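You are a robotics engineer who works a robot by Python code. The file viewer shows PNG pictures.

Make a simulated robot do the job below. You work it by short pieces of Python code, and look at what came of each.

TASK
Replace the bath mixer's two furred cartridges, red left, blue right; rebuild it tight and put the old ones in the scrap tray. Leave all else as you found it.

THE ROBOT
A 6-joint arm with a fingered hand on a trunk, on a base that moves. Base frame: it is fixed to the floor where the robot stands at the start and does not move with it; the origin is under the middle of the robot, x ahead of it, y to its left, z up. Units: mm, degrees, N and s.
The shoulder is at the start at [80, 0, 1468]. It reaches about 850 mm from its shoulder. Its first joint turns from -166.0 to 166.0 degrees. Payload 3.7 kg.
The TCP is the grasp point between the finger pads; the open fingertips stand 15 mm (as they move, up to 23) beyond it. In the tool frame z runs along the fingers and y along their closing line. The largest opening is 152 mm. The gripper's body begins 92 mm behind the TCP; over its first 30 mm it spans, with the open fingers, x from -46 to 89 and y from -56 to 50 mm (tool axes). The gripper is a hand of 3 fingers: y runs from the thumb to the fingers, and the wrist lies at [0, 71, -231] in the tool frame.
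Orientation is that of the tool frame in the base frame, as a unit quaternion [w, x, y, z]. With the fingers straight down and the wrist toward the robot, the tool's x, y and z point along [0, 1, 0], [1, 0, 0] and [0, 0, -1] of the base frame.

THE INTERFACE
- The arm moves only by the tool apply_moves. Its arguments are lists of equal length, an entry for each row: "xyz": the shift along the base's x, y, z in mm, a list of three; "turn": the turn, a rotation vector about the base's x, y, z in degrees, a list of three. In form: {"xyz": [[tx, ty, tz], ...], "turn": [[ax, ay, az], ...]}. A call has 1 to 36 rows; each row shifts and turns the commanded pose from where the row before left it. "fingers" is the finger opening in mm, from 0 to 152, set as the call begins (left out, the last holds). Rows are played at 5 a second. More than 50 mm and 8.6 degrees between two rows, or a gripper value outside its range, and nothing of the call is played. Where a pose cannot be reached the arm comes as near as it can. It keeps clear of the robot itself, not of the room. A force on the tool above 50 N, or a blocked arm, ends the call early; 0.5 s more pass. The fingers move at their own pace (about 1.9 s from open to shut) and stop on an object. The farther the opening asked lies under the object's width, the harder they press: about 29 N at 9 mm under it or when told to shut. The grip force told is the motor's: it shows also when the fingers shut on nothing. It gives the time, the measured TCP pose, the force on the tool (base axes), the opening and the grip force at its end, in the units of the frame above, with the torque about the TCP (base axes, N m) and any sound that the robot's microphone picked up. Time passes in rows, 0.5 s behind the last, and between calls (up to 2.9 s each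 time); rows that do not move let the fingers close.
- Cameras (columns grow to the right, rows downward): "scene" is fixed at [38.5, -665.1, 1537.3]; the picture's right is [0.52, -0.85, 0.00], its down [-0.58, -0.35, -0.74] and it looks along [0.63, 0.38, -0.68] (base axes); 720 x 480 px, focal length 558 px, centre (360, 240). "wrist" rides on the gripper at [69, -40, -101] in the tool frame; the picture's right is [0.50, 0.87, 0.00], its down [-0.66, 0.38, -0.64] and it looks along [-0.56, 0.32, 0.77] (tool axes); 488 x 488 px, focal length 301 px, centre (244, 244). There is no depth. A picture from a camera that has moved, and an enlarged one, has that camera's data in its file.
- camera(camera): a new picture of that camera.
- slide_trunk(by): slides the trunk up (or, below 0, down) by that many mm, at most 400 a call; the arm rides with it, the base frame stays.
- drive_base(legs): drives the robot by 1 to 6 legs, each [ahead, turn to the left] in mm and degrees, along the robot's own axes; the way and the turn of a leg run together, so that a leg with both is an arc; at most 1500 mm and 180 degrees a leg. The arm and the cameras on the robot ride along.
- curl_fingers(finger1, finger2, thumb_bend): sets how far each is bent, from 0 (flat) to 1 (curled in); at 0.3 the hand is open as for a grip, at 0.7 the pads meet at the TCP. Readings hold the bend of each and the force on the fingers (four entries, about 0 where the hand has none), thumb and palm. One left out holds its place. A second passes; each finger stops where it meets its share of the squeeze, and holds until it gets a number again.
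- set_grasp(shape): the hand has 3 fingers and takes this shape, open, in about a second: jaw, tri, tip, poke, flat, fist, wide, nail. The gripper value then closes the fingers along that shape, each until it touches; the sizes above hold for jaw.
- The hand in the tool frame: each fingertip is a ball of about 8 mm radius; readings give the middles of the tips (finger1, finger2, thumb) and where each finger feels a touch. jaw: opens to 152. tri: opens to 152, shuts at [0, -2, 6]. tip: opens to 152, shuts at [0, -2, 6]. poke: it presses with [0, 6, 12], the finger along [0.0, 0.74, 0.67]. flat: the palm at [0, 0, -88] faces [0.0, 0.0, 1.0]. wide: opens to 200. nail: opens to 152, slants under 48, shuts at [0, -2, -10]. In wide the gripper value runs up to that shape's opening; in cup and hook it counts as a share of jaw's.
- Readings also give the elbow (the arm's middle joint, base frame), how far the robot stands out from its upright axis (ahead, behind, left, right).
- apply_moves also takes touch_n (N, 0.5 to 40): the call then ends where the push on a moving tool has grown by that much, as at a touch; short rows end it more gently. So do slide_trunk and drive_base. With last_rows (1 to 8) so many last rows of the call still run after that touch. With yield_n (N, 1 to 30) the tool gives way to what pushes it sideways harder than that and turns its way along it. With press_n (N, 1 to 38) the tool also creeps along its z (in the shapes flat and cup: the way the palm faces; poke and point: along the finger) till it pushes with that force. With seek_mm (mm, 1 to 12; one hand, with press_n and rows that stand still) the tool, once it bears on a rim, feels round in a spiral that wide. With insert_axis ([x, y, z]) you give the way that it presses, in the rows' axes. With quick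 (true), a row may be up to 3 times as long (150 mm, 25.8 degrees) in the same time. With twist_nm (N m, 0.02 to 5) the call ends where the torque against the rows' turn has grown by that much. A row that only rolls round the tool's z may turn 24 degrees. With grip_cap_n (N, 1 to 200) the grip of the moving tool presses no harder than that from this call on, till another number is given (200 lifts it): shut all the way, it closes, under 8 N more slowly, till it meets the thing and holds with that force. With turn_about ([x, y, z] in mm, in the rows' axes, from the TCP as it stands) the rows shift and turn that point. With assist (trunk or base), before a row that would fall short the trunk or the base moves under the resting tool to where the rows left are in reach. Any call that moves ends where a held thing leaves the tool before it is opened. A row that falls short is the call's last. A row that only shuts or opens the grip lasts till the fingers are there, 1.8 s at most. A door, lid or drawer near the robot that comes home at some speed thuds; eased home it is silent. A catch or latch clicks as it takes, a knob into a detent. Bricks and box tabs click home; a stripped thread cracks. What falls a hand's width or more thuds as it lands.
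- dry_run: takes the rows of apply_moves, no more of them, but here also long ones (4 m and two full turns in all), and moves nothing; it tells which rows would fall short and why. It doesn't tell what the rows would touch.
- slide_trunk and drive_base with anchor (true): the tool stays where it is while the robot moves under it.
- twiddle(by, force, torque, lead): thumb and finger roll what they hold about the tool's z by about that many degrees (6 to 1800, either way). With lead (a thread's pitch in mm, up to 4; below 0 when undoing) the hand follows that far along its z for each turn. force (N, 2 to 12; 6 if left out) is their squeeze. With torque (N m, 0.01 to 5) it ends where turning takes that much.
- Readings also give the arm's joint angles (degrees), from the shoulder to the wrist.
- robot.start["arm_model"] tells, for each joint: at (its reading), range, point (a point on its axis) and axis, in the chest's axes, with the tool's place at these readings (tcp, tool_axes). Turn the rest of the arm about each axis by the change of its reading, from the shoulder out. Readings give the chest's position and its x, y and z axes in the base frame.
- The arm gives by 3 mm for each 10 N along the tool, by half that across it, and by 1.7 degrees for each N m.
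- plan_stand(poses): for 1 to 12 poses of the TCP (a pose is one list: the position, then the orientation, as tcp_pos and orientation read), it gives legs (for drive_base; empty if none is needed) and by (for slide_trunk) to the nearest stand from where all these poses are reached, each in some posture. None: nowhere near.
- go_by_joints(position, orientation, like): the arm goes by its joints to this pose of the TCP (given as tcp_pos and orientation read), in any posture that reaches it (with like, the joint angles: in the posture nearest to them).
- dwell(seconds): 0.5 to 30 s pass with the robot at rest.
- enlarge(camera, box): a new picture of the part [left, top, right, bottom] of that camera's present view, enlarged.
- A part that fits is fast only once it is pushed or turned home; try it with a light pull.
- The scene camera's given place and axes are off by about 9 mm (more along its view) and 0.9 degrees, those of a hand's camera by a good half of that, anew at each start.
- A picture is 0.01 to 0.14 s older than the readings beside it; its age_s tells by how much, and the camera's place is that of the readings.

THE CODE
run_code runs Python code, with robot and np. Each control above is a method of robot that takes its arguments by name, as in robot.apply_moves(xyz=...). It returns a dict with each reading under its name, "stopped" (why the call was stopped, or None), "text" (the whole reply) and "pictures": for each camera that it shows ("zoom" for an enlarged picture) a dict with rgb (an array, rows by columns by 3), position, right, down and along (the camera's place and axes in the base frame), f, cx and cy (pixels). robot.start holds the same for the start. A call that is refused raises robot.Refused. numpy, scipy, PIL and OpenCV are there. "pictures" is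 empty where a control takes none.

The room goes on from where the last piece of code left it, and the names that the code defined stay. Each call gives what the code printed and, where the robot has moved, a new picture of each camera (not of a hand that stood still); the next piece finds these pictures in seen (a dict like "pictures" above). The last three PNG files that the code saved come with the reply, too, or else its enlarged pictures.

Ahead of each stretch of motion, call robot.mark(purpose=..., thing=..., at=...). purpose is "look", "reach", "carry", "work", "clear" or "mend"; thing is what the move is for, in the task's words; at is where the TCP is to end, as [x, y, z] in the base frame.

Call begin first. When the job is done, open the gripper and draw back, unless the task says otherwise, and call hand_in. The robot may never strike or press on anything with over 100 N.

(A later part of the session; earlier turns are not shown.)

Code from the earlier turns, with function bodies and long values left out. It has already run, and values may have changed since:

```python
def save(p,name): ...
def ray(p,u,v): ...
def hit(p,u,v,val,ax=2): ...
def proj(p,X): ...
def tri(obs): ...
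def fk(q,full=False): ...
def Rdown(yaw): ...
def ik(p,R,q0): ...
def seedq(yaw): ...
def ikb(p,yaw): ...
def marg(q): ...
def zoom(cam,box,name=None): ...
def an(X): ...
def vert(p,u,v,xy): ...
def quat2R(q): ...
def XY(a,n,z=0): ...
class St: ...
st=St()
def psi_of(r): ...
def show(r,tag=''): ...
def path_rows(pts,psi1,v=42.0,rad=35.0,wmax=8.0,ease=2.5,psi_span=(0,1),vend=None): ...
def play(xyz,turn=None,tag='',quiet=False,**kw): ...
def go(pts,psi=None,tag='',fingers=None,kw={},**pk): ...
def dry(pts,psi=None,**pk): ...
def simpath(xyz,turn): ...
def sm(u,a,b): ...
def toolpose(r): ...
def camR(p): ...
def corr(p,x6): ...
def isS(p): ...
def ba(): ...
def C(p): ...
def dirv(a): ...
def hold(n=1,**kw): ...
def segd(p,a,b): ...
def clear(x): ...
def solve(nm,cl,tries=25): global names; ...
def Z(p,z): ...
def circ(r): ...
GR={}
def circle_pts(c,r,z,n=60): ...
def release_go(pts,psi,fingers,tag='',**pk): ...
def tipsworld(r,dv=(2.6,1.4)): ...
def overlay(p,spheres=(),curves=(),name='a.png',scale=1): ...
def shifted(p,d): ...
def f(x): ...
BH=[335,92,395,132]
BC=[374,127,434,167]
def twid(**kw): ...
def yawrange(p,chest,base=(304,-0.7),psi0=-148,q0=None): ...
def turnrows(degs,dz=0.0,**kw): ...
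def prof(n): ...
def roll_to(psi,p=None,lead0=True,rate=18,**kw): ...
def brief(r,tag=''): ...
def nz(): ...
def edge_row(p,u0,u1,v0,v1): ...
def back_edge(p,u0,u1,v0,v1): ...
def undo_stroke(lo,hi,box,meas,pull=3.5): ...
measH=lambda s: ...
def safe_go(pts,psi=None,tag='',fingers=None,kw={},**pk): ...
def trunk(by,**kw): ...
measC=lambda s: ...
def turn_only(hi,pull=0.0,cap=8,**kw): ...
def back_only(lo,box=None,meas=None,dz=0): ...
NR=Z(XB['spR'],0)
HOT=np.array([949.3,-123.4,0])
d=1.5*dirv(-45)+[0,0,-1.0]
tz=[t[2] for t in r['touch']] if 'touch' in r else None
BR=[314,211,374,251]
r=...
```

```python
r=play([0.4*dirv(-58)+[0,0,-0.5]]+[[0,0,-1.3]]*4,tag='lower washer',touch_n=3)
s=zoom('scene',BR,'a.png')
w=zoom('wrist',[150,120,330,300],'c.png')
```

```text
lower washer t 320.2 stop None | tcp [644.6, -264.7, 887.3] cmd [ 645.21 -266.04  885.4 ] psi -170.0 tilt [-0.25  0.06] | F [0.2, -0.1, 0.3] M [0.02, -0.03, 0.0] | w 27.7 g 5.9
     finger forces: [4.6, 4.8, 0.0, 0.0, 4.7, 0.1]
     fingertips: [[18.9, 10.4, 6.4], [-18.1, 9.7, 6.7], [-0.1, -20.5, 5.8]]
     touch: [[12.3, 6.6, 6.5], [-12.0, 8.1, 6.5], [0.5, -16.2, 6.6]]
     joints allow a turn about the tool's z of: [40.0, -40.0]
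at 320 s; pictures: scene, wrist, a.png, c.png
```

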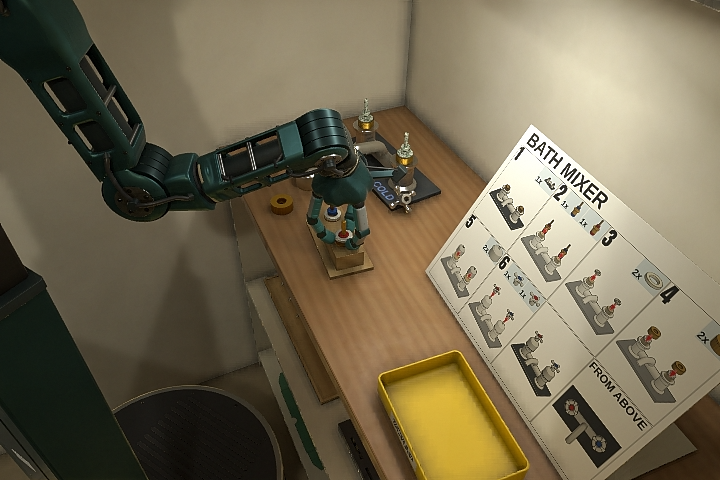

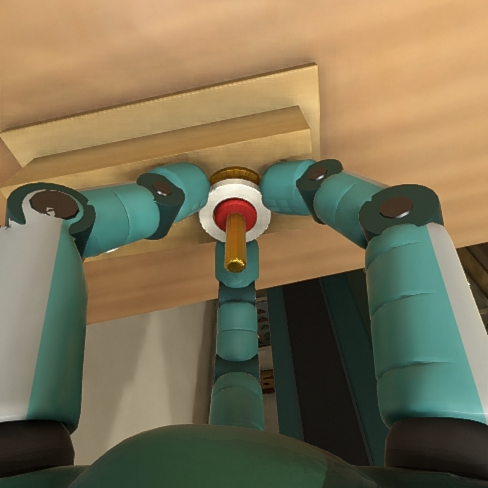

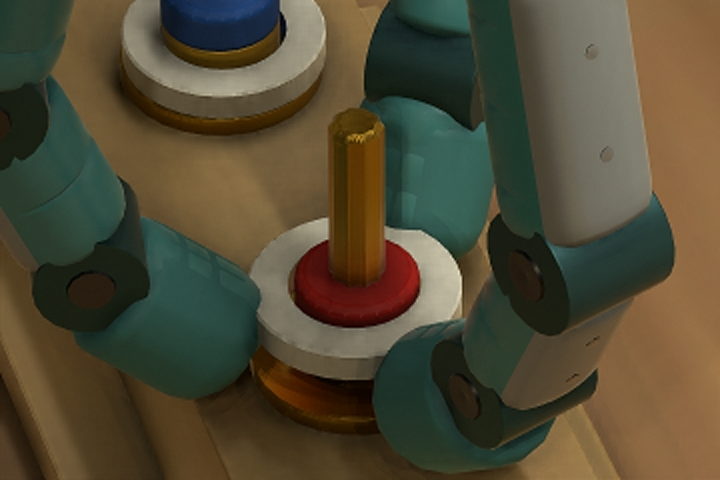

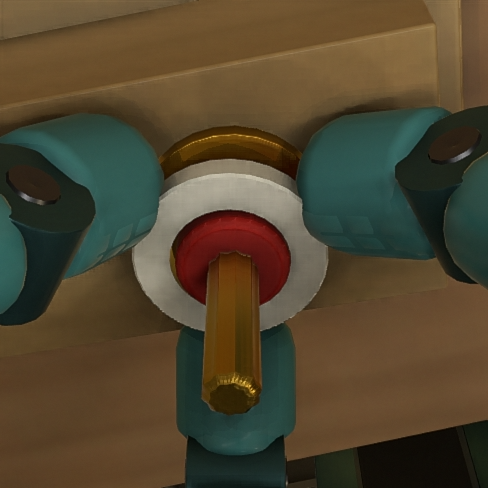

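```python
robot.mark(purpose='clear',thing='hot washer',at=Z(st.p,935).round(1).tolist())
r=hold(1,fingers=40,tag='release',quiet=True)
robot.mark(purpose='reach',thing='old hot cartridge',at=Z(HOT,950).round(1).tolist())
r=safe_go([Z(st.p,962),Z(HOT,1012),Z(HOT,949)],psi=-148.2,tag='to old cartridge',v=38,rad=[22,26],ease=3,psi_span=(0.3,0.85))
s=zoom('scene',BR,'b.png')
w=zoom('wrist',[150,120,330,300],'c.png')
s=zoom('scene',BH,'a.png')
```

```text
to old cartridge t 324.8 stop None | tcp [948.0, -121.7, 951.2] cmd [ 949.3 -123.4  949. ] psi -148.3 tilt [-0.36  0.07] | F [0.1, -0.1, 0.2] M [-0.04, 0.0, 0.02] | w 39.7 g 0.0
     finger forces: [0.1, 0.0, 0.0, 0.0, 0.0, 0.0]
     fingertips: [[23.6, 14.1, 6.6], [-23.7, 13.9, 6.8], [0.9, -28.6, 6.4]]
     joints allow a turn about the tool's z of: [30.0, -30.0]
at 325 s; pictures: scene, wrist, b.png, c.png, a.png
```

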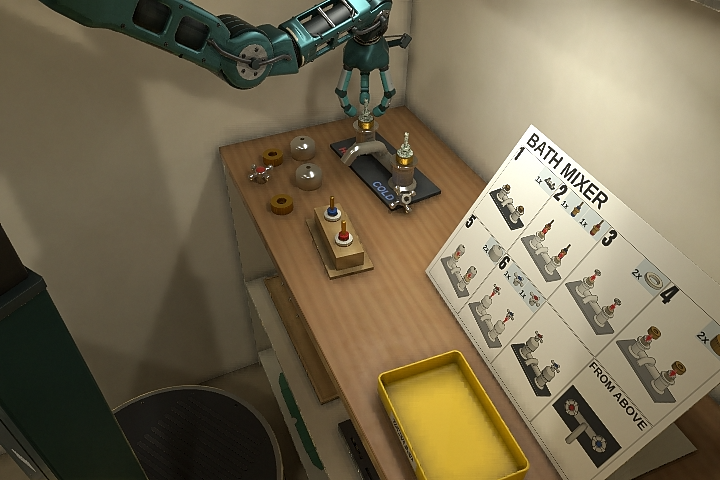

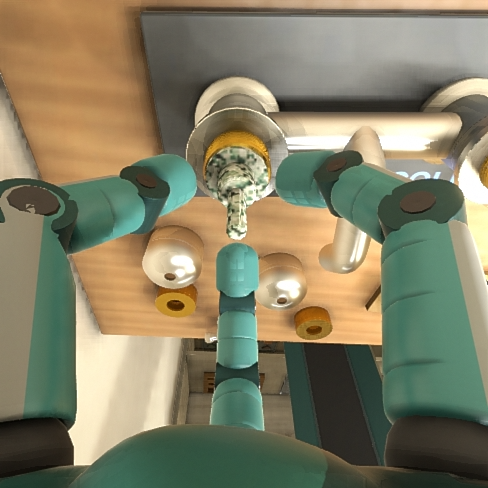

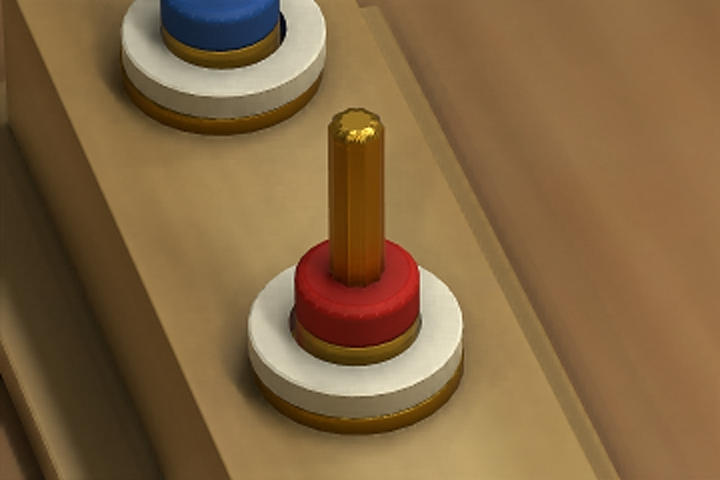

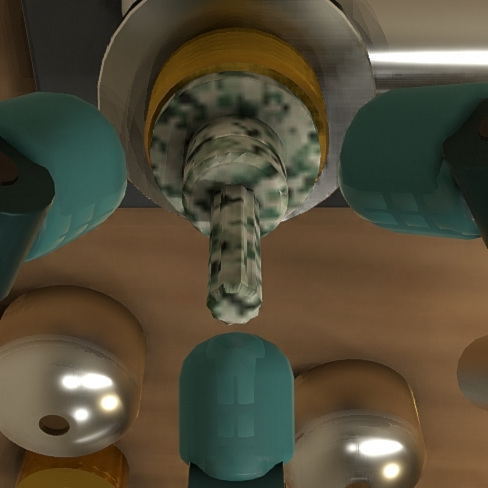

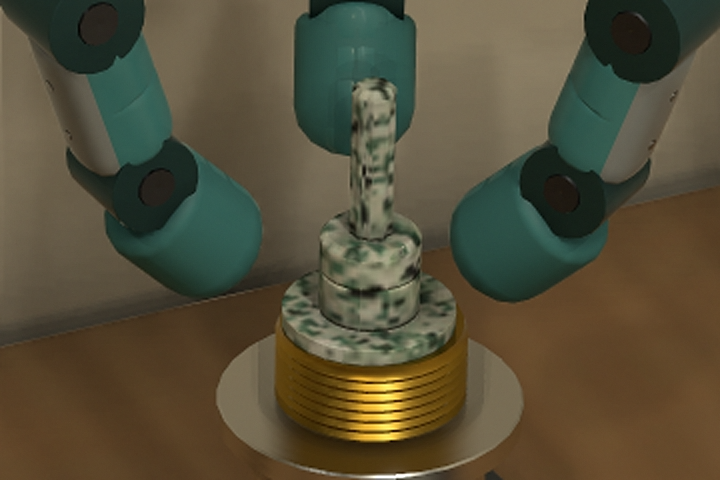

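```python
r=play([[1.2,-1.0,-0.8],[0.9,-0.7,-0.6]],tag='settle',quiet=True);brief(r)
r=hold(1,fingers=0,grip_cap_n=12,tag='grip spindle'); print(circ(r))
GR['oH']=dict(tcp=r['tcp_pos'],tips=r['fingertips'],cmd=st.p.copy())
s=zoom('scene',BH,'a.png')
w=zoom('wrist',[150,120,330,300],'b.png')
```

```text
t 325.6 tcp [950.7, -123.9, 948.0] psi -148.3 F [-0.3, 0.3, -0.8] Mz 0.0 w 39.7 g 0.2 c [ 0.  -0.7] []
grip spindle t 327.6 stop None | tcp [950.3, -124.0, 948.1] cmd [ 951.4 -125.1  947.6] psi -148.3 tilt [-0.36  0.07] | F [-0.7, -0.6, -0.7] M [-0.03, 0.02, 0.01] | w 6.4 g 8.2
     mean force: [-0.06, 0.06, 0.34]
     finger forces: [8.5, 7.7, 0.0, 0.1, 6.2, 0.1]
     fingertips: [[9.2, 5.1, 5.9], [-8.9, 5.5, 6.1], [-0.2, -10.4, 5.5]]
     touch: [[7.2, 3.0, 11.6], [-4.4, 2.7, 11.7], [0.4, -5.5, 5.1]]
     joints allow a turn about the tool's z of: [30.0, -30.0]
(array([0.03, 0.06]), np.float64(10.460935978667262), array([ 950.23, -124.05,  942.27]))
at 328 s; pictures: scene, wrist, a.png, b.png
```

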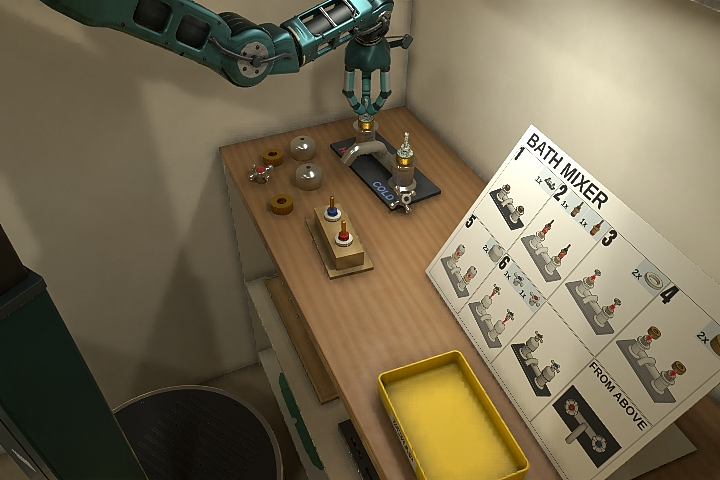

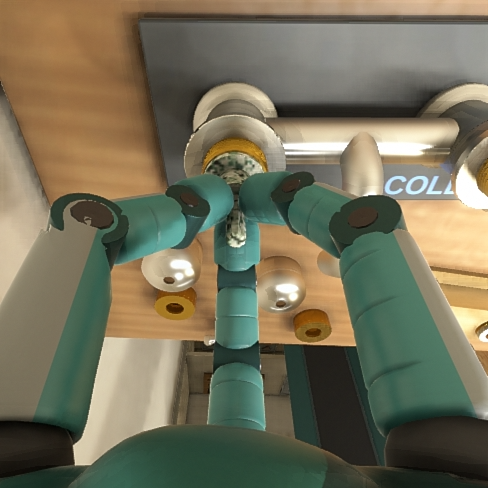

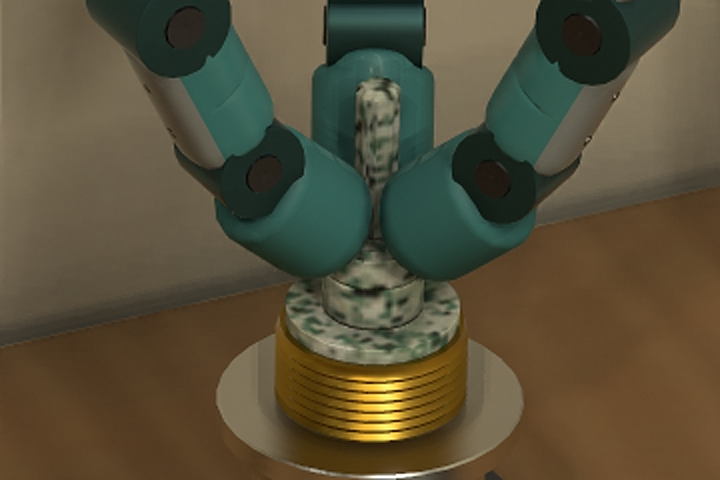

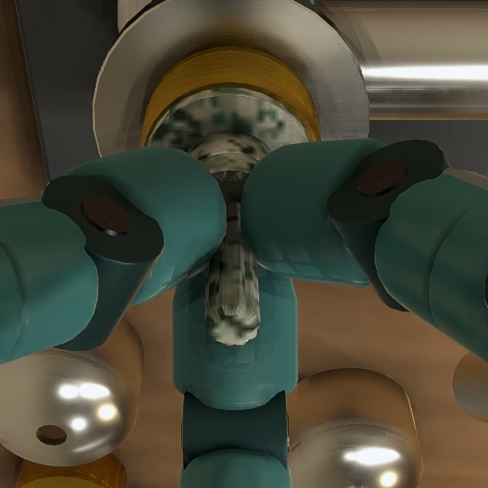

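```python
robot.mark(purpose='work',thing='old hot cartridge',at=Z(HOT,995).round(1).tolist())
r=play([[0,0,2],[0,0,3],[0,0,4],[0,0,5]],tag='pull',touch_n=12)
s=zoom('scene',BH,'a.png')
```

```text
pull t 329.0 stop None | tcp [950.8, -125.3, 963.3] cmd [ 951.4 -125.1  961.6] psi -148.2 tilt [-0.47 -0.13] | F [-1.9, -0.9, -2.2] M [0.0, 0.07, 0.02] | w 5.7 g 12.3
     finger forces: [10.2, 10.2, 0.1, 0.1, 9.0, 0.1]
     fingertips: [[9.2, 5.1, 5.9], [-8.9, 5.5, 6.1], [0.0, -10.9, 5.8]]
     touch: [[6.8, 3.4, 11.6], [-6.3, 3.1, 13.0], [0.5, -5.6, 5.3]]
     joints allow a turn about the tool's z of: [30.0, -30.0]
at 329 s; pictures: scene, wrist, a.png
```

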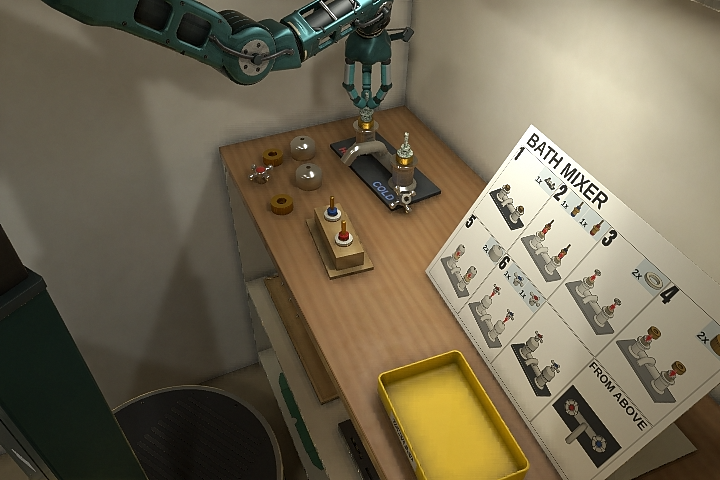

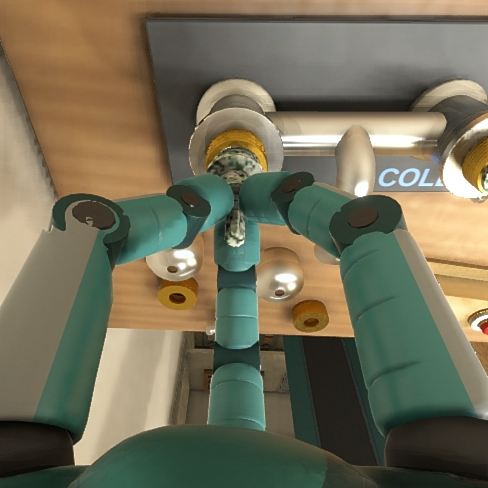

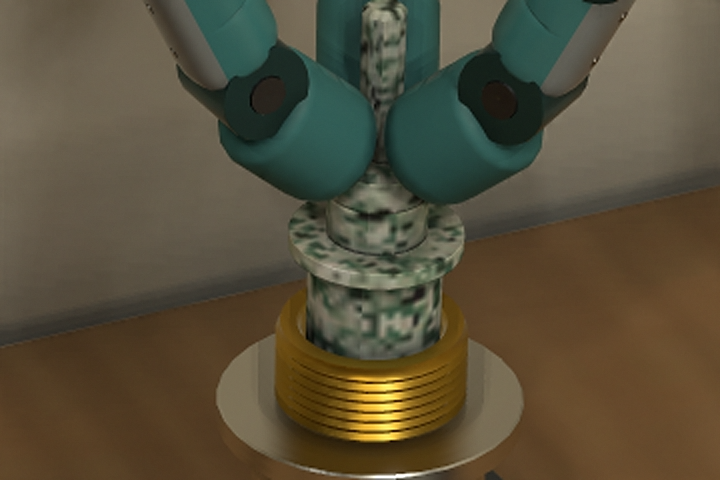

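```python
TR1=XY(690,-180);TR2=XY(668,-232)
robot.mark(purpose='carry',thing='old hot cartridge to the scrap tray',at=Z(TR1,893).round(1).tolist())
p0=st.p+[-0.8,0.8,0]
pts=[Z(p0,1030),Z(0.5*(p0+TR1),985),Z(TR1,975),Z(TR1,908)]
xyz,turn=path_rows(pts,-220,v=42,rad=[22,80,25],ease=4.5,psi_span=(0.12,0.88))
print((st.p+np.cumsum(xyz,0)).round())
t=robot.dry_run(xyz=xyz.round(3).tolist(),turn=turn.round(3).tolist())['text'];print(t)
if t.startswith('every'):
    r=play(xyz,turn,'carry old')
    s=zoom('scene',[340,280,520,400],'a.png')
else: simpath(xyz,turn)
```

```text
[[ 951. -125.  969.]
 [ 951. -125.  990.]
 [ 946. -128. 1020.]
 [ 917. -153. 1024.]
 [ 886. -180. 1018.]
 [ 854. -207. 1012.]
 [ 823. -234. 1006.]
 [ 791. -261. 1000.]
 [ 760. -288.  994.]
 [ 728. -315.  990.]
 [ 696. -342.  987.]
 [ 665. -369.  984.]
 [ 633. -397.  982.]
 [ 601. -424.  980.]
 [ 569. -451.  979.]
 [ 537. -478.  978.]
 [ 506. -506.  976.]
 [ 477. -530.  966.]
 [ 471. -535.  936.]
 [ 471. -535.  915.]
 [ 471. -535.  908.]]
every row is in reach
fingertips at the last pose, as now bent (base frame): [[461.0, -538.0, 903.0], [472.0, -525.0, 903.0], [479.0, -541.0, 903.0]]
carry old t 333.7 stop None | tcp [469.1, -532.1, 910.7] cmd [ 471.38 -535.07  908.  ] psi 140.1 tilt [0. 0.] | F [0.5, 0.1, -1.5] M [-0.04, -0.03, 0.01] | w 5.5 g 11.5
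     finger forces: [10.7, 9.5, 0.0, 0.0, 10.5, 0.1]
     fingertips: [[9.1, 4.7, 5.0], [-7.1, 4.5, 5.6], [0.1, -10.3, 5.9]]
     touch: [[4.7, 1.7, 6.1], [-3.1, 1.9, 7.8], [0.6, -5.2, 6.5]]
     joints allow a turn about the tool's z of: [30.0, -60.0]
at 334 s; pictures: scene, wrist, a.png
```

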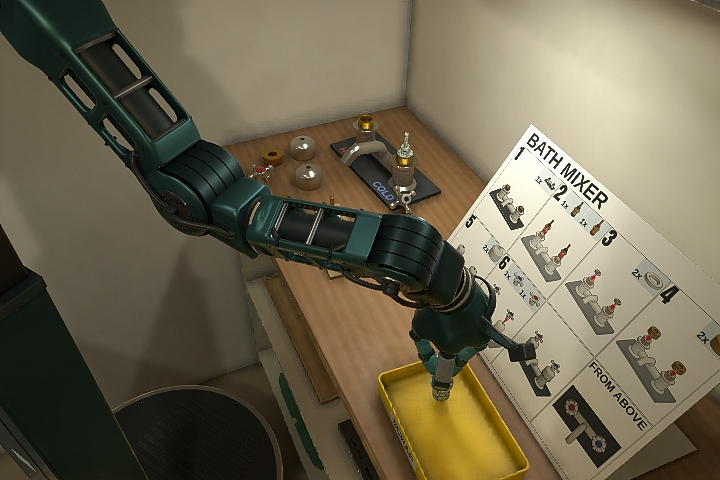

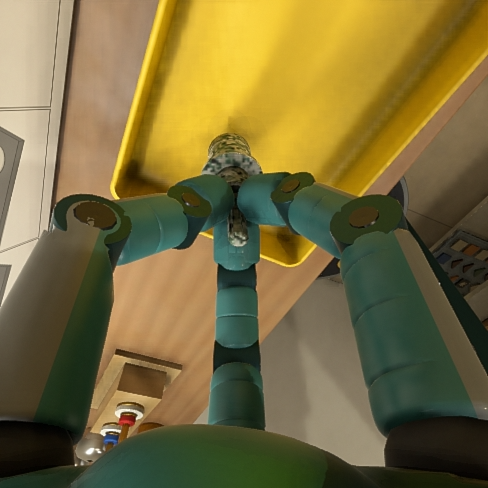

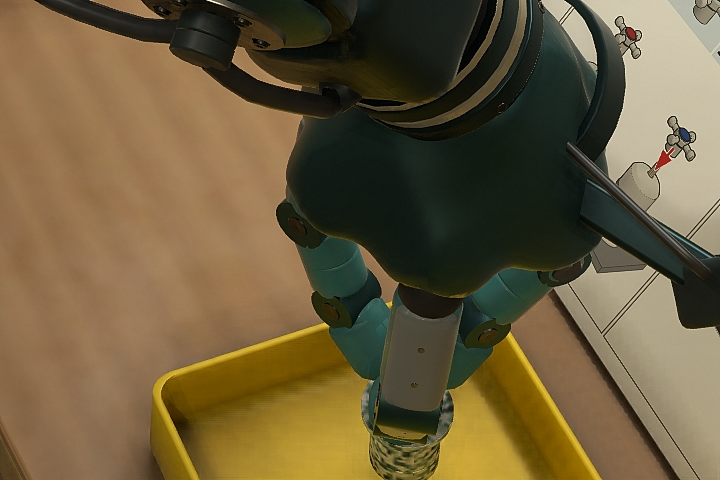

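```python
r=play([[0,0,-4]]*2+[[0,0,-2.5]]*8,tag='touch down',touch_n=2.5)
s=zoom('scene',[400,350,490,410],'a.png')
s=zoom('scene',BH,'b.png'); emptyH=s
w=zoom('wrist',[150,100,330,280],'c.png')
```

```text
touch down t 335.5 stop stopped in row 6: the force on the tool changed by as much as was asked; the commanded pose now lies on the row's line, as far along as the tool got | tcp [470.7, -533.7, 896.6] cmd [ 470.7 -533.7  896.6] psi 140.1 tilt [0. 0.] | F [0.0, 0.4, -0.2] M [-0.01, 0.0, -0.01] | w 5.7 g 12.2
     finger forces: [11.2, 9.8, 0.0, 0.0, 10.3, 0.0]
     fingertips: [[9.1, 4.7, 5.0], [-7.3, 4.1, 5.3], [0.1, -10.3, 5.9]]
     touch: [[4.7, 2.3, 7.9], [-3.0, 2.6, 7.8], [0.9, -4.8, 6.1]]
     joints allow a turn about the tool's z of: [30.0, -50.0]
     stopped in row 6: the force on the tool changed by as much as was asked; the commanded pose now lies on the row's line, as far along as the tool got
at 336 s; pictures: scene, wrist, a.png, b.png, c.png
```

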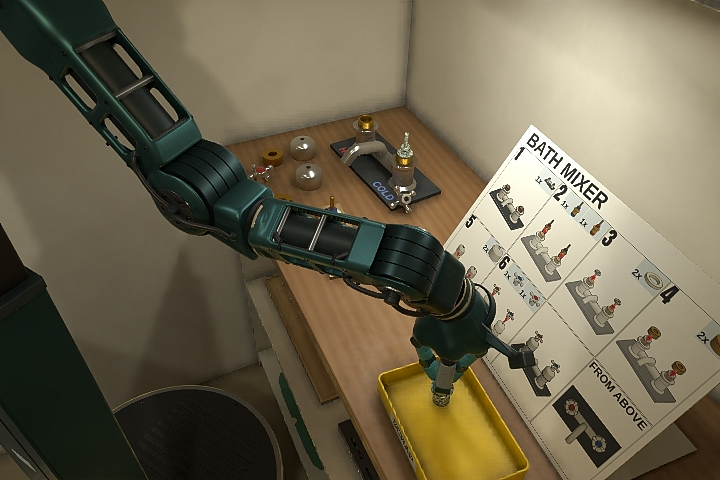

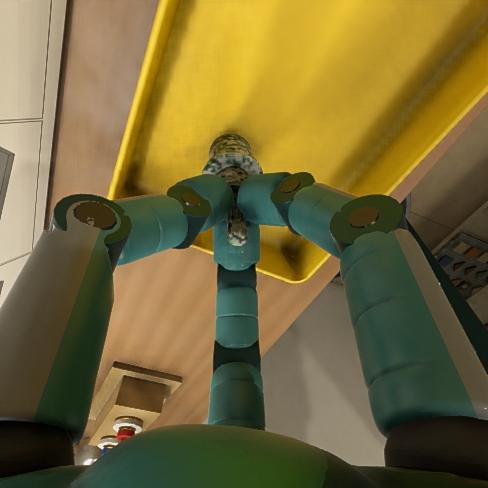

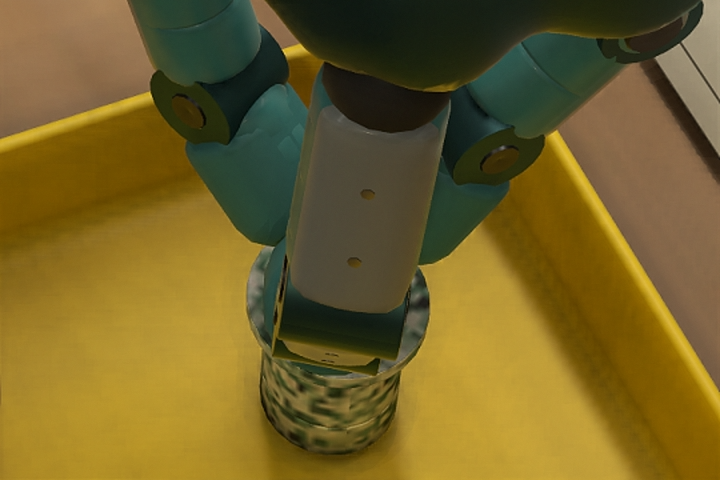

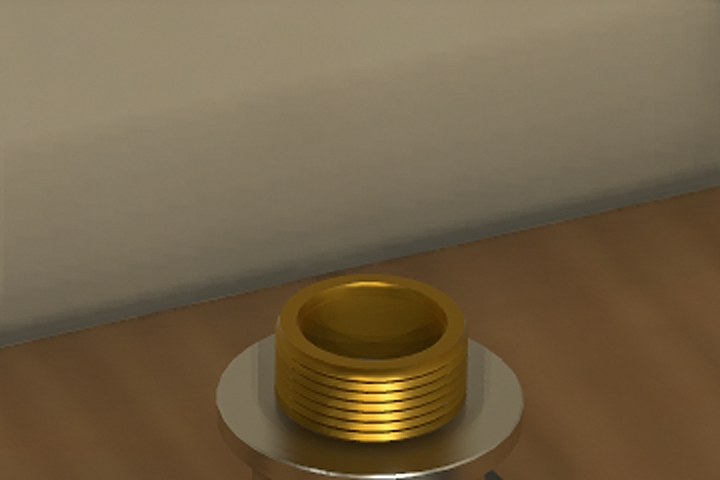

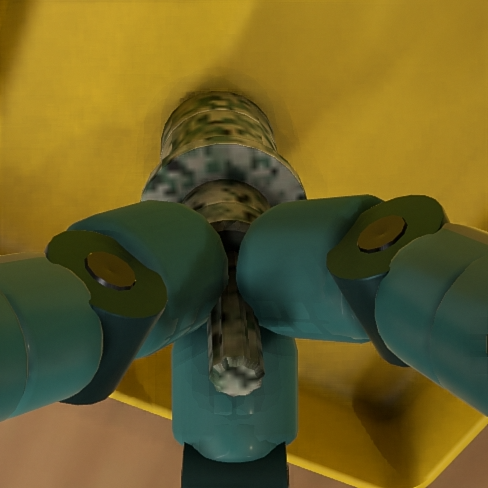

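```python
robot.mark(purpose='clear',thing='old hot cartridge',at=Z(st.p,940).round(1).tolist())
r=hold(1,fingers=32,tag='release',quiet=True)
robot.mark(purpose='reach',thing='new red cartridge',at=Z(NR,903).round(1).tolist())
r=safe_go([Z(st.p,955),Z(NR,955),Z(NR,903)],psi=-172,tag='to new red',v=40,rad=[22,20],ease=3,psi_span=(0.15,0.85))
s=zoom('scene',BR,'a.png')
w=zoom('wrist',[150,120,330,300],'b.png')
s2=zoom('scene',[400,350,490,410],'c.png')
```

```text
to new red t 339.9 stop None | tcp [644.7, -265.8, 903.2] cmd [ 645.32 -265.45  903.  ] psi -172.0 tilt [-0.18  0.31] | F [0.3, -0.9, 0.4] M [0.05, -0.02, 0.02] | w 32.9 g 0.0
     finger forces: [0.0, 0.0, 0.1, 0.0, 0.0, 0.0]
     fingertips: [[20.9, 12.0, 6.1], [-20.6, 11.7, 6.1], [0.2, -24.8, 6.2]]
     joints allow a turn about the tool's z of: [40.0, -30.0]
at 340 s; pictures: scene, wrist, a.png, b.png, c.png
```

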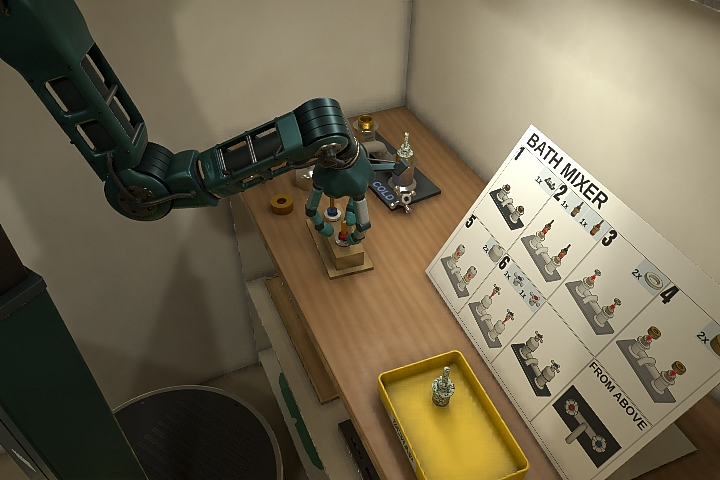

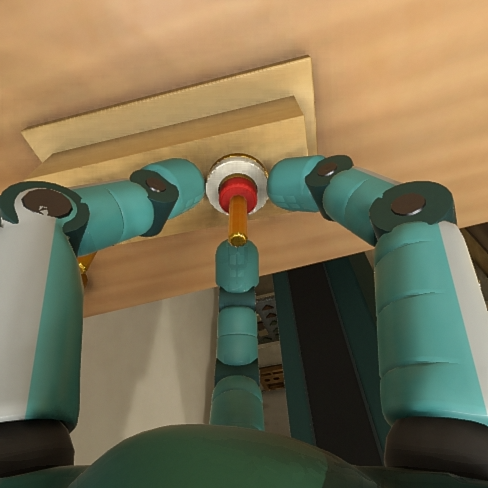

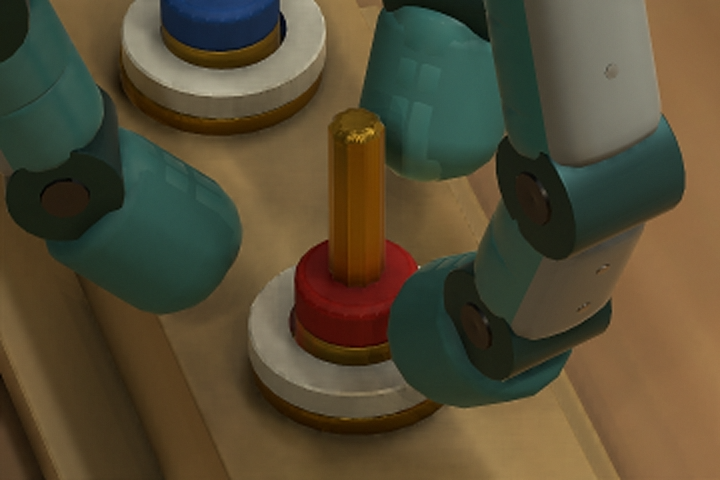

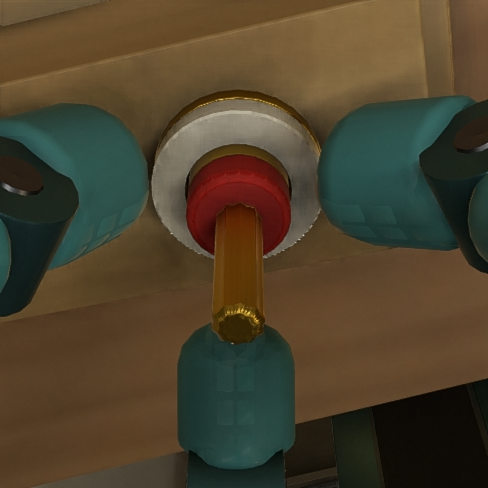

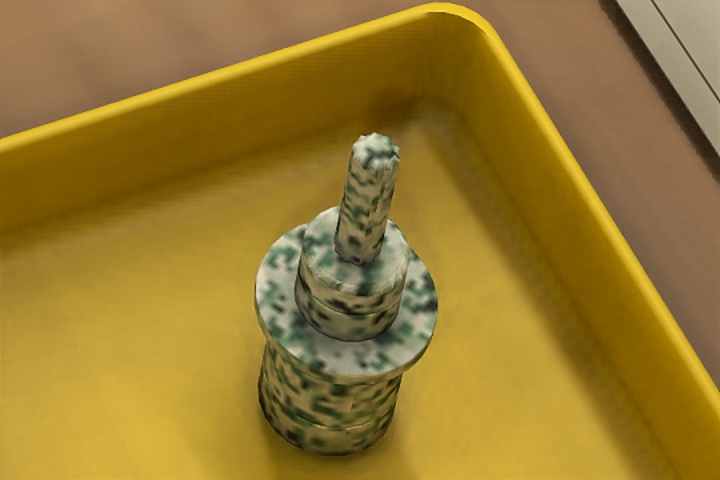

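```python
r=play([0.7*dirv(-142)+[0,0,3.0]],tag='settle',quiet=True);brief(r)
r=hold(1,fingers=0,grip_cap_n=14,tag='grip spindle'); print(circ(r))
GR['nR']=dict(tcp=r['tcp_pos'],tips=r['fingertips'],cmd=st.p.copy())
s=zoom('scene',BR,'a.png')
w=zoom('wrist',[150,100,330,280],'b.png')
```

```text
t 340.3 tcp [645.8, -266.4, 906.3] psi -172.1 F [-0.2, 0.0, 0.2] Mz 0.0 w 32.9 g 0.1 c [ 0.2 -0.6] []
grip spindle t 342.0 stop None | tcp [645.6, -266.4, 906.1] cmd [ 644.77 -265.88  906.  ] psi -172.1 tilt [-0.26  0.23] | F [-0.5, 0.4, 0.4] M [0.02, -0.02, -0.01] | w 4.7 g 9.2
     mean force: [-0.01, 0.04, 0.18]
     finger forces: [2.6, 2.9, 0.0, 0.0, 2.5, 0.0]
     fingertips: [[9.7, 6.2, 5.6], [-10.5, 5.6, 5.6], [0.1, -10.6, 6.7]]
     touch: [[2.9, 2.9, 6.1], [-3.4, 2.7, 5.9], [0.1, -2.6, 6.2]]
     joints allow a turn about the tool's z of: [40.0, -30.0]
(array([-0.25,  0.74]), np.float64(11.346307261557897), array([ 644.81, -266.23,  900.14]))
at 342 s; pictures: scene, wrist, a.png, b.png
```

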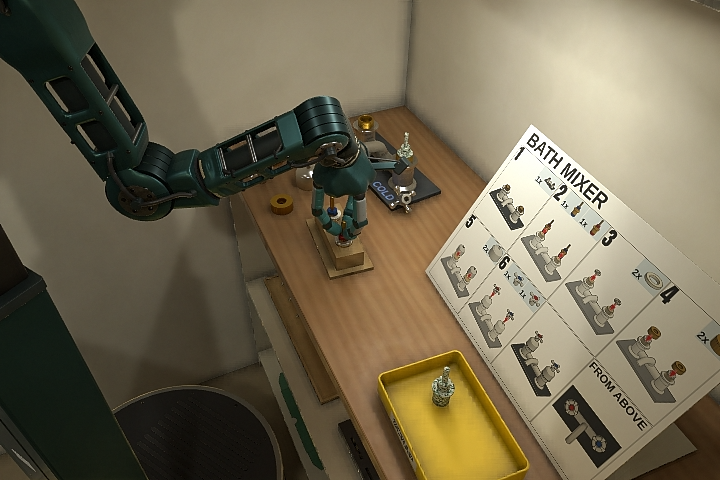

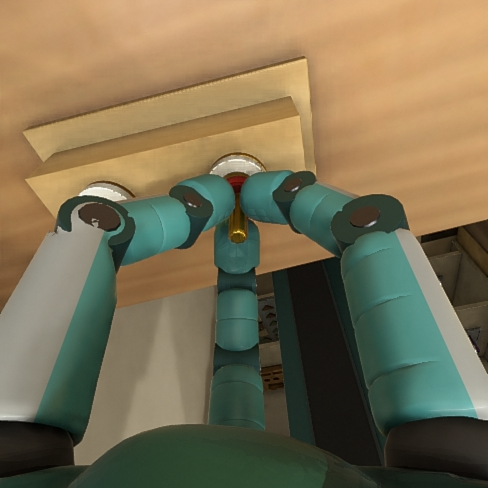

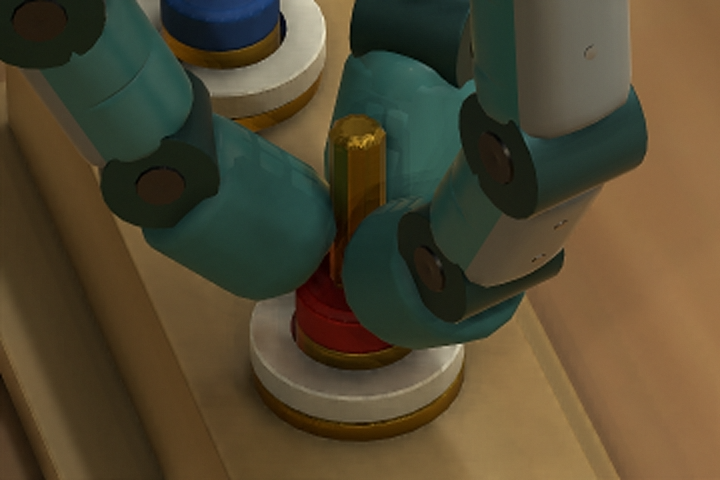

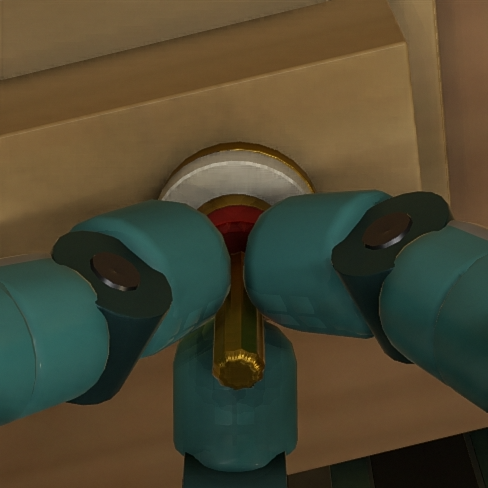

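```python
robot.mark(purpose='carry',thing='new red cartridge',at=Z(HOT,954).round(1).tolist())
pts=[Z(st.p,975),np.array([735,-245,1005.]),Z(HOT,1022),Z(HOT,1000)]
xyz,turn=path_rows(pts,-148.2,v=27,rad=[22,40,14],ease=5,psi_span=(0.3,0.9))
xyz=np.vstack([np.zeros(3),xyz]);turn=np.vstack([np.zeros(3),turn])
print((st.p+np.cumsum(xyz,0)).round())
t=robot.dry_run(xyz=xyz.round(3).tolist(),turn=turn.round(3).tolist())['text'];print(t)
if t.startswith('every'):
    r=play(xyz,turn,'carry red')
    BH2=[330,80,402,128]
    s=zoom('scene',BH2,'a.png')
    w=zoom('wrist',[170,90,300,220],'b.png')
else: simpath(xyz,turn)
```

```text
[[ 645. -266.  906.]
 [ 645. -266.  910.]
 [ 645. -266.  922.]
 [ 645. -266.  940.]
 [ 647. -265.  962.]
 [ 664. -261.  979.]
 [ 687. -256.  989.]
 [ 711. -250.  996.]
 [ 734. -241. 1002.]
 [ 757. -231. 1005.]
 [ 780. -219. 1008.]
 [ 802. -207. 1010.]
 [ 824. -194. 1012.]
 [ 846. -182. 1014.]
 [ 869. -169. 1016.]
 [ 891. -157. 1017.]
 [ 913. -144. 1019.]
 [ 932. -133. 1020.]
 [ 947. -125. 1015.]
 [ 949. -123. 1004.]
 [ 949. -123. 1000.]]
every row is in reach
fingertips at the last pose, as now bent (base frame): [[949.0, -136.0, 994.0], [939.0, -119.0, 994.0], [958.0, -119.0, 994.0]]
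carry red t 347.5 stop None | tcp [947.2, -124.8, 999.5] cmd [ 949.3 -123.4 1000. ] psi -148.4 tilt [-0.3   0.17] | F [0.2, 0.8, -0.3] M [-0.01, -0.02, 0.02] | w 4.5 g 13.7
     finger forces: [12.3, 13.1, 0.0, 0.0, 11.0, 0.0]
     fingertips: [[9.2, 5.8, 5.5], [-7.7, 5.8, 5.4], [-0.1, -7.4, 5.1]]
     touch: [[4.0, 2.9, 4.9], [-2.7, 2.8, 4.3], [0.6, -2.5, 4.9]]
     joints allow a turn about the tool's z of: [30.0, -50.0]
at 347 s; pictures: scene, wrist, a.png, b.png
```

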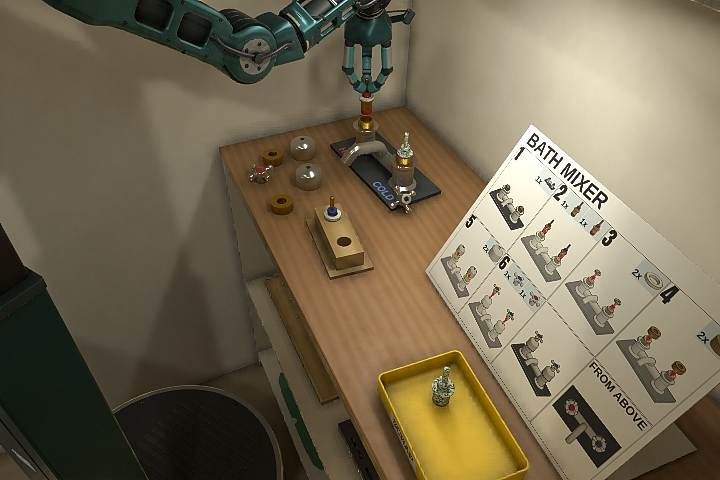

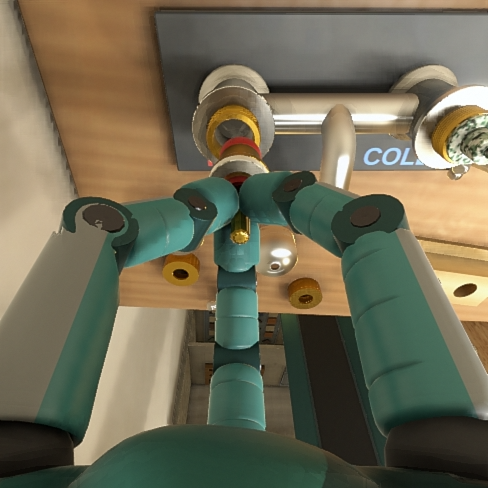

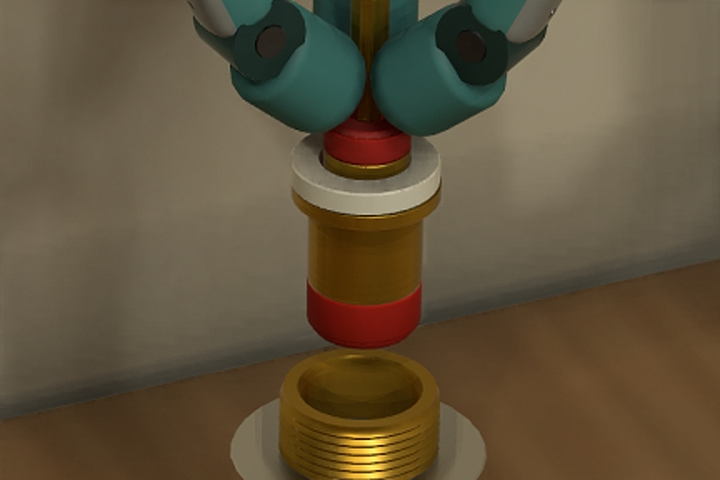

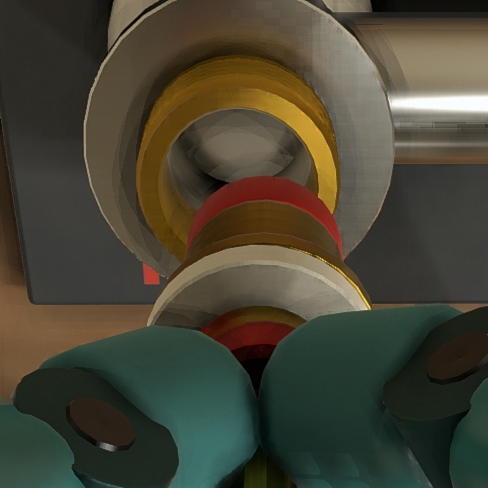

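```python
def xy2(ps,a,pw,b):
    A=[];B=[]
    for p,(u,v) in ((C(ps),a),(C(pw),b)):
        o,d=ray(p,u,v);n=np.array([-d[1],d[0]]);n/=np.linalg.norm(n);A.append(n);B.append(n@o[:2])
    return np.linalg.solve(A,B)
foot=xy2(s,(364.5,322),w,(264,245));bore=xy2(s,(359.7,388),w,(238.5,175));print(foot,bore,bore-foot)
print(vert(C(s),364.5,322,foot),vert(C(s),359.7,388,bore))
d=np.r_[bore-foot,-9.5]
r=play([d*[0.45,0.45,0.25],d*[0.45,0.45,0.45],d*[0.1,0.1,0.3]],tag='over bore')
s=zoom('scene',BH2,'a.png')
w=zoom('wrist',[170,90,300,220],'b.png')
```

```text
[ 946.63 -125.42] [ 950.32 -122.49] [3.69 2.93]
[ 946.63 -125.42  932.78] [ 950.32 -122.49  914.21]
over bore t 349.3 stop None | tcp [952.5, -122.3, 989.4] cmd [ 952.99 -120.47  990.5 ] psi -148.4 tilt [-0.3   0.17] | F [0.3, 0.2, -0.6] M [0.01, 0.0, 0.0] | w 4.6 g 13.6
     finger forces: [12.9, 14.0, 0.1, 0.0, 11.3, 0.0]
     fingertips: [[9.2, 5.8, 5.5], [-7.7, 5.8, 5.4], [-0.1, -7.4, 5.1]]
     touch: [[4.4, 1.8, 5.1], [-2.8, 3.7, 5.6], [-0.2, -1.3, 5.2]]
     joints allow a turn about the tool's z of: [30.0, -40.0]
at 349 s; pictures: scene, wrist, a.png, b.png
```

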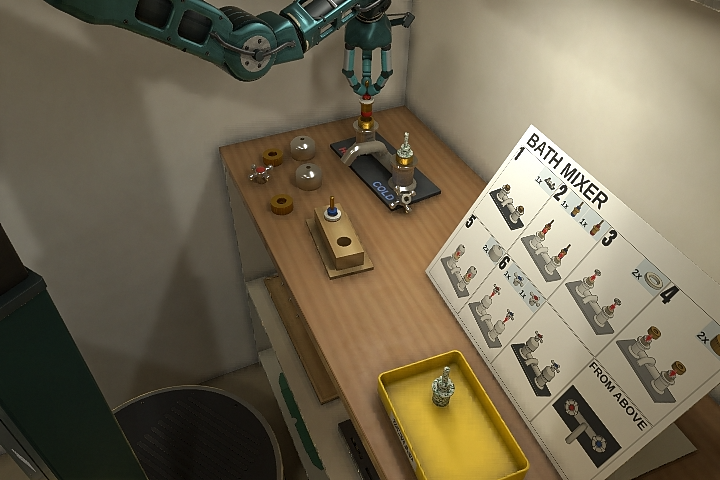

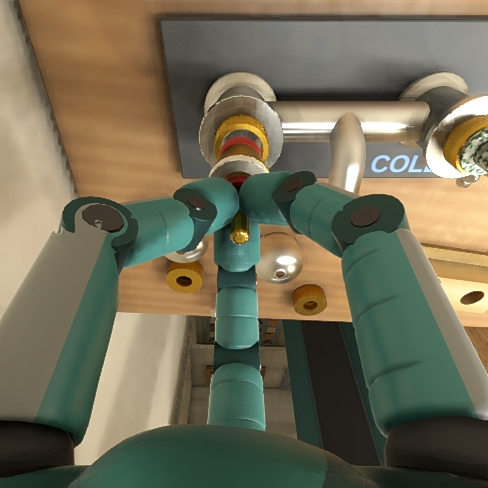

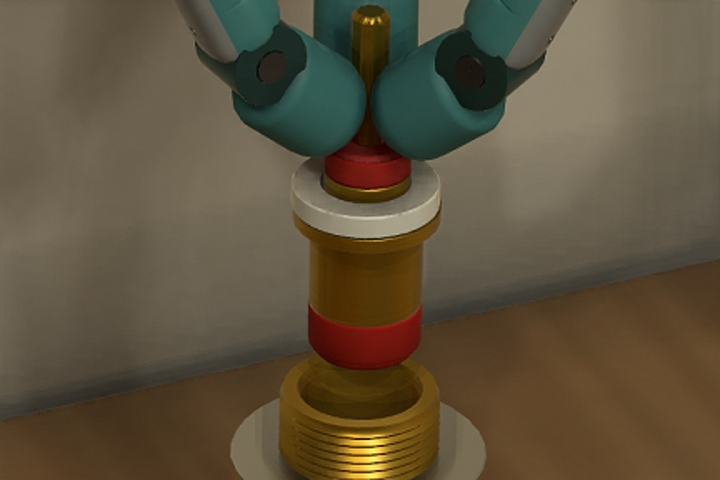

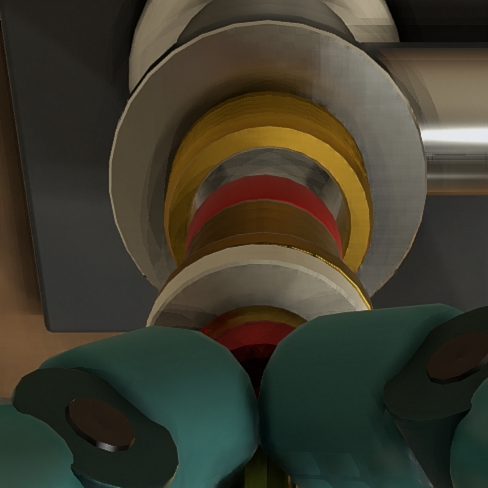

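```python
foot=xy2(s,(365,345),w,(264,245));bore=xy2(s,(359.7,388),w,(267.5,212));print(foot,bore,bore-foot)
d=(bore-foot)*0.8
r=play([[d[0]*0.7,d[1]*0.7,-2],[d[0]*0.3,d[1]*0.3,-2.5]]+[[0,0,-2.5]]*4+[[0,0,-4]]*5+[[0,0,-1.8]]*6,tag='insert',touch_n=4)
s=zoom('scene',BH,'a.png')
w=zoom('wrist',[150,100,330,280],'b.png')
```

```text
[ 952.04 -122.5 ] [ 950.51 -122.38] [-1.53  0.12]
insert t 353.2 stop stopped in row 17: the force on the tool changed by as much as was asked; the commanded pose now lies on the row's line, as far along as the tool got | tcp [950.6, -122.8, 951.5] cmd [ 950.6 -122.8  951.5] psi -148.4 tilt [-0.2   0.11] | F [0.5, -0.1, 0.7] M [0.01, -0.03, -0.05] | w 4.6 g 14.1
     finger forces: [12.8, 13.1, 0.1, 0.0, 10.7, 0.0]
     fingertips: [[9.2, 5.8, 5.5], [-7.7, 5.8, 5.4], [-0.1, -7.4, 5.1]]
     touch: [[3.9, 1.5, 5.0], [-2.3, 1.7, 4.8], [-0.7, -1.8, 5.2]]
     joints allow a turn about the tool's z of: [30.0, -30.0]
     stopped in row 17: the force on the tool changed by as much as was asked; the commanded pose now lies on the row's line, as far along as the tool got
at 353 s; pictures: scene, wrist, a.png, b.png
```

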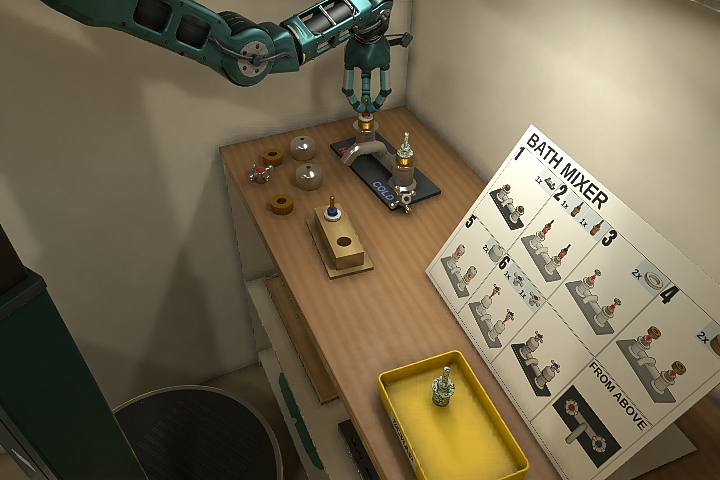

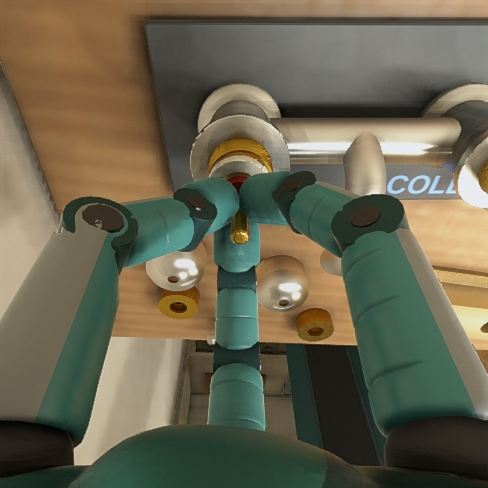

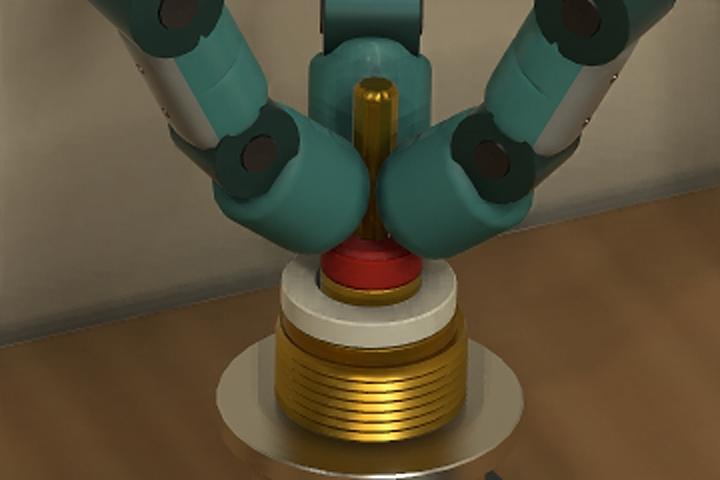

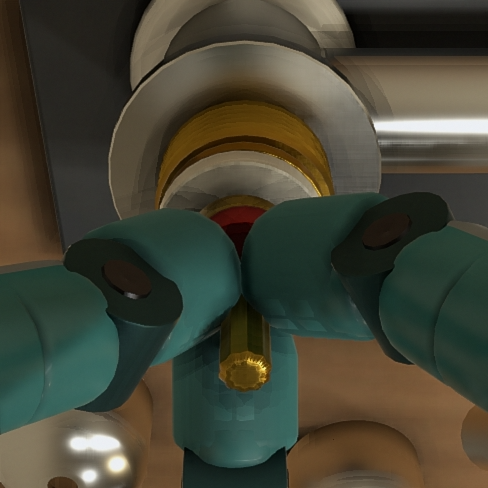

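```python
robot.mark(purpose='clear',thing='new red cartridge',at=Z(st.p,990).round(1).tolist())
r=hold(1,fingers=32,tag='release',quiet=True)
tg=np.array([879.9,-255.6,953.0])
robot.mark(purpose='reach',thing='old cold cartridge',at=tg.tolist())
r=safe_go([Z(st.p,1003),Z(tg,1003),tg],psi=-148.2,tag='to old cold',v=34,rad=[20,20],ease=3)
s=zoom('scene',BC,'a.png')
w=zoom('wrist',[150,120,330,300],'b.png')
newH=zoom('scene',BH,'c.png')
```

```text
to old cold t 356.9 stop None | tcp [879.7, -255.3, 952.5] cmd [ 879.9 -255.6  953. ] psi -148.4 tilt [-0.3   0.17] | F [0.5, 0.6, 1.1] M [0.0, -0.02, 0.0] | w 33.4 g 0.0
     finger forces: [0.1, 0.0, 0.0, 0.0, 0.0, 0.0]
     fingertips: [[20.9, 11.1, 6.2], [-21.3, 11.7, 6.5], [-0.2, -23.4, 5.5]]
     joints allow a turn about the tool's z of: [50.0, -40.0]
at 357 s; pictures: scene, wrist, a.png, b.png, c.png
```

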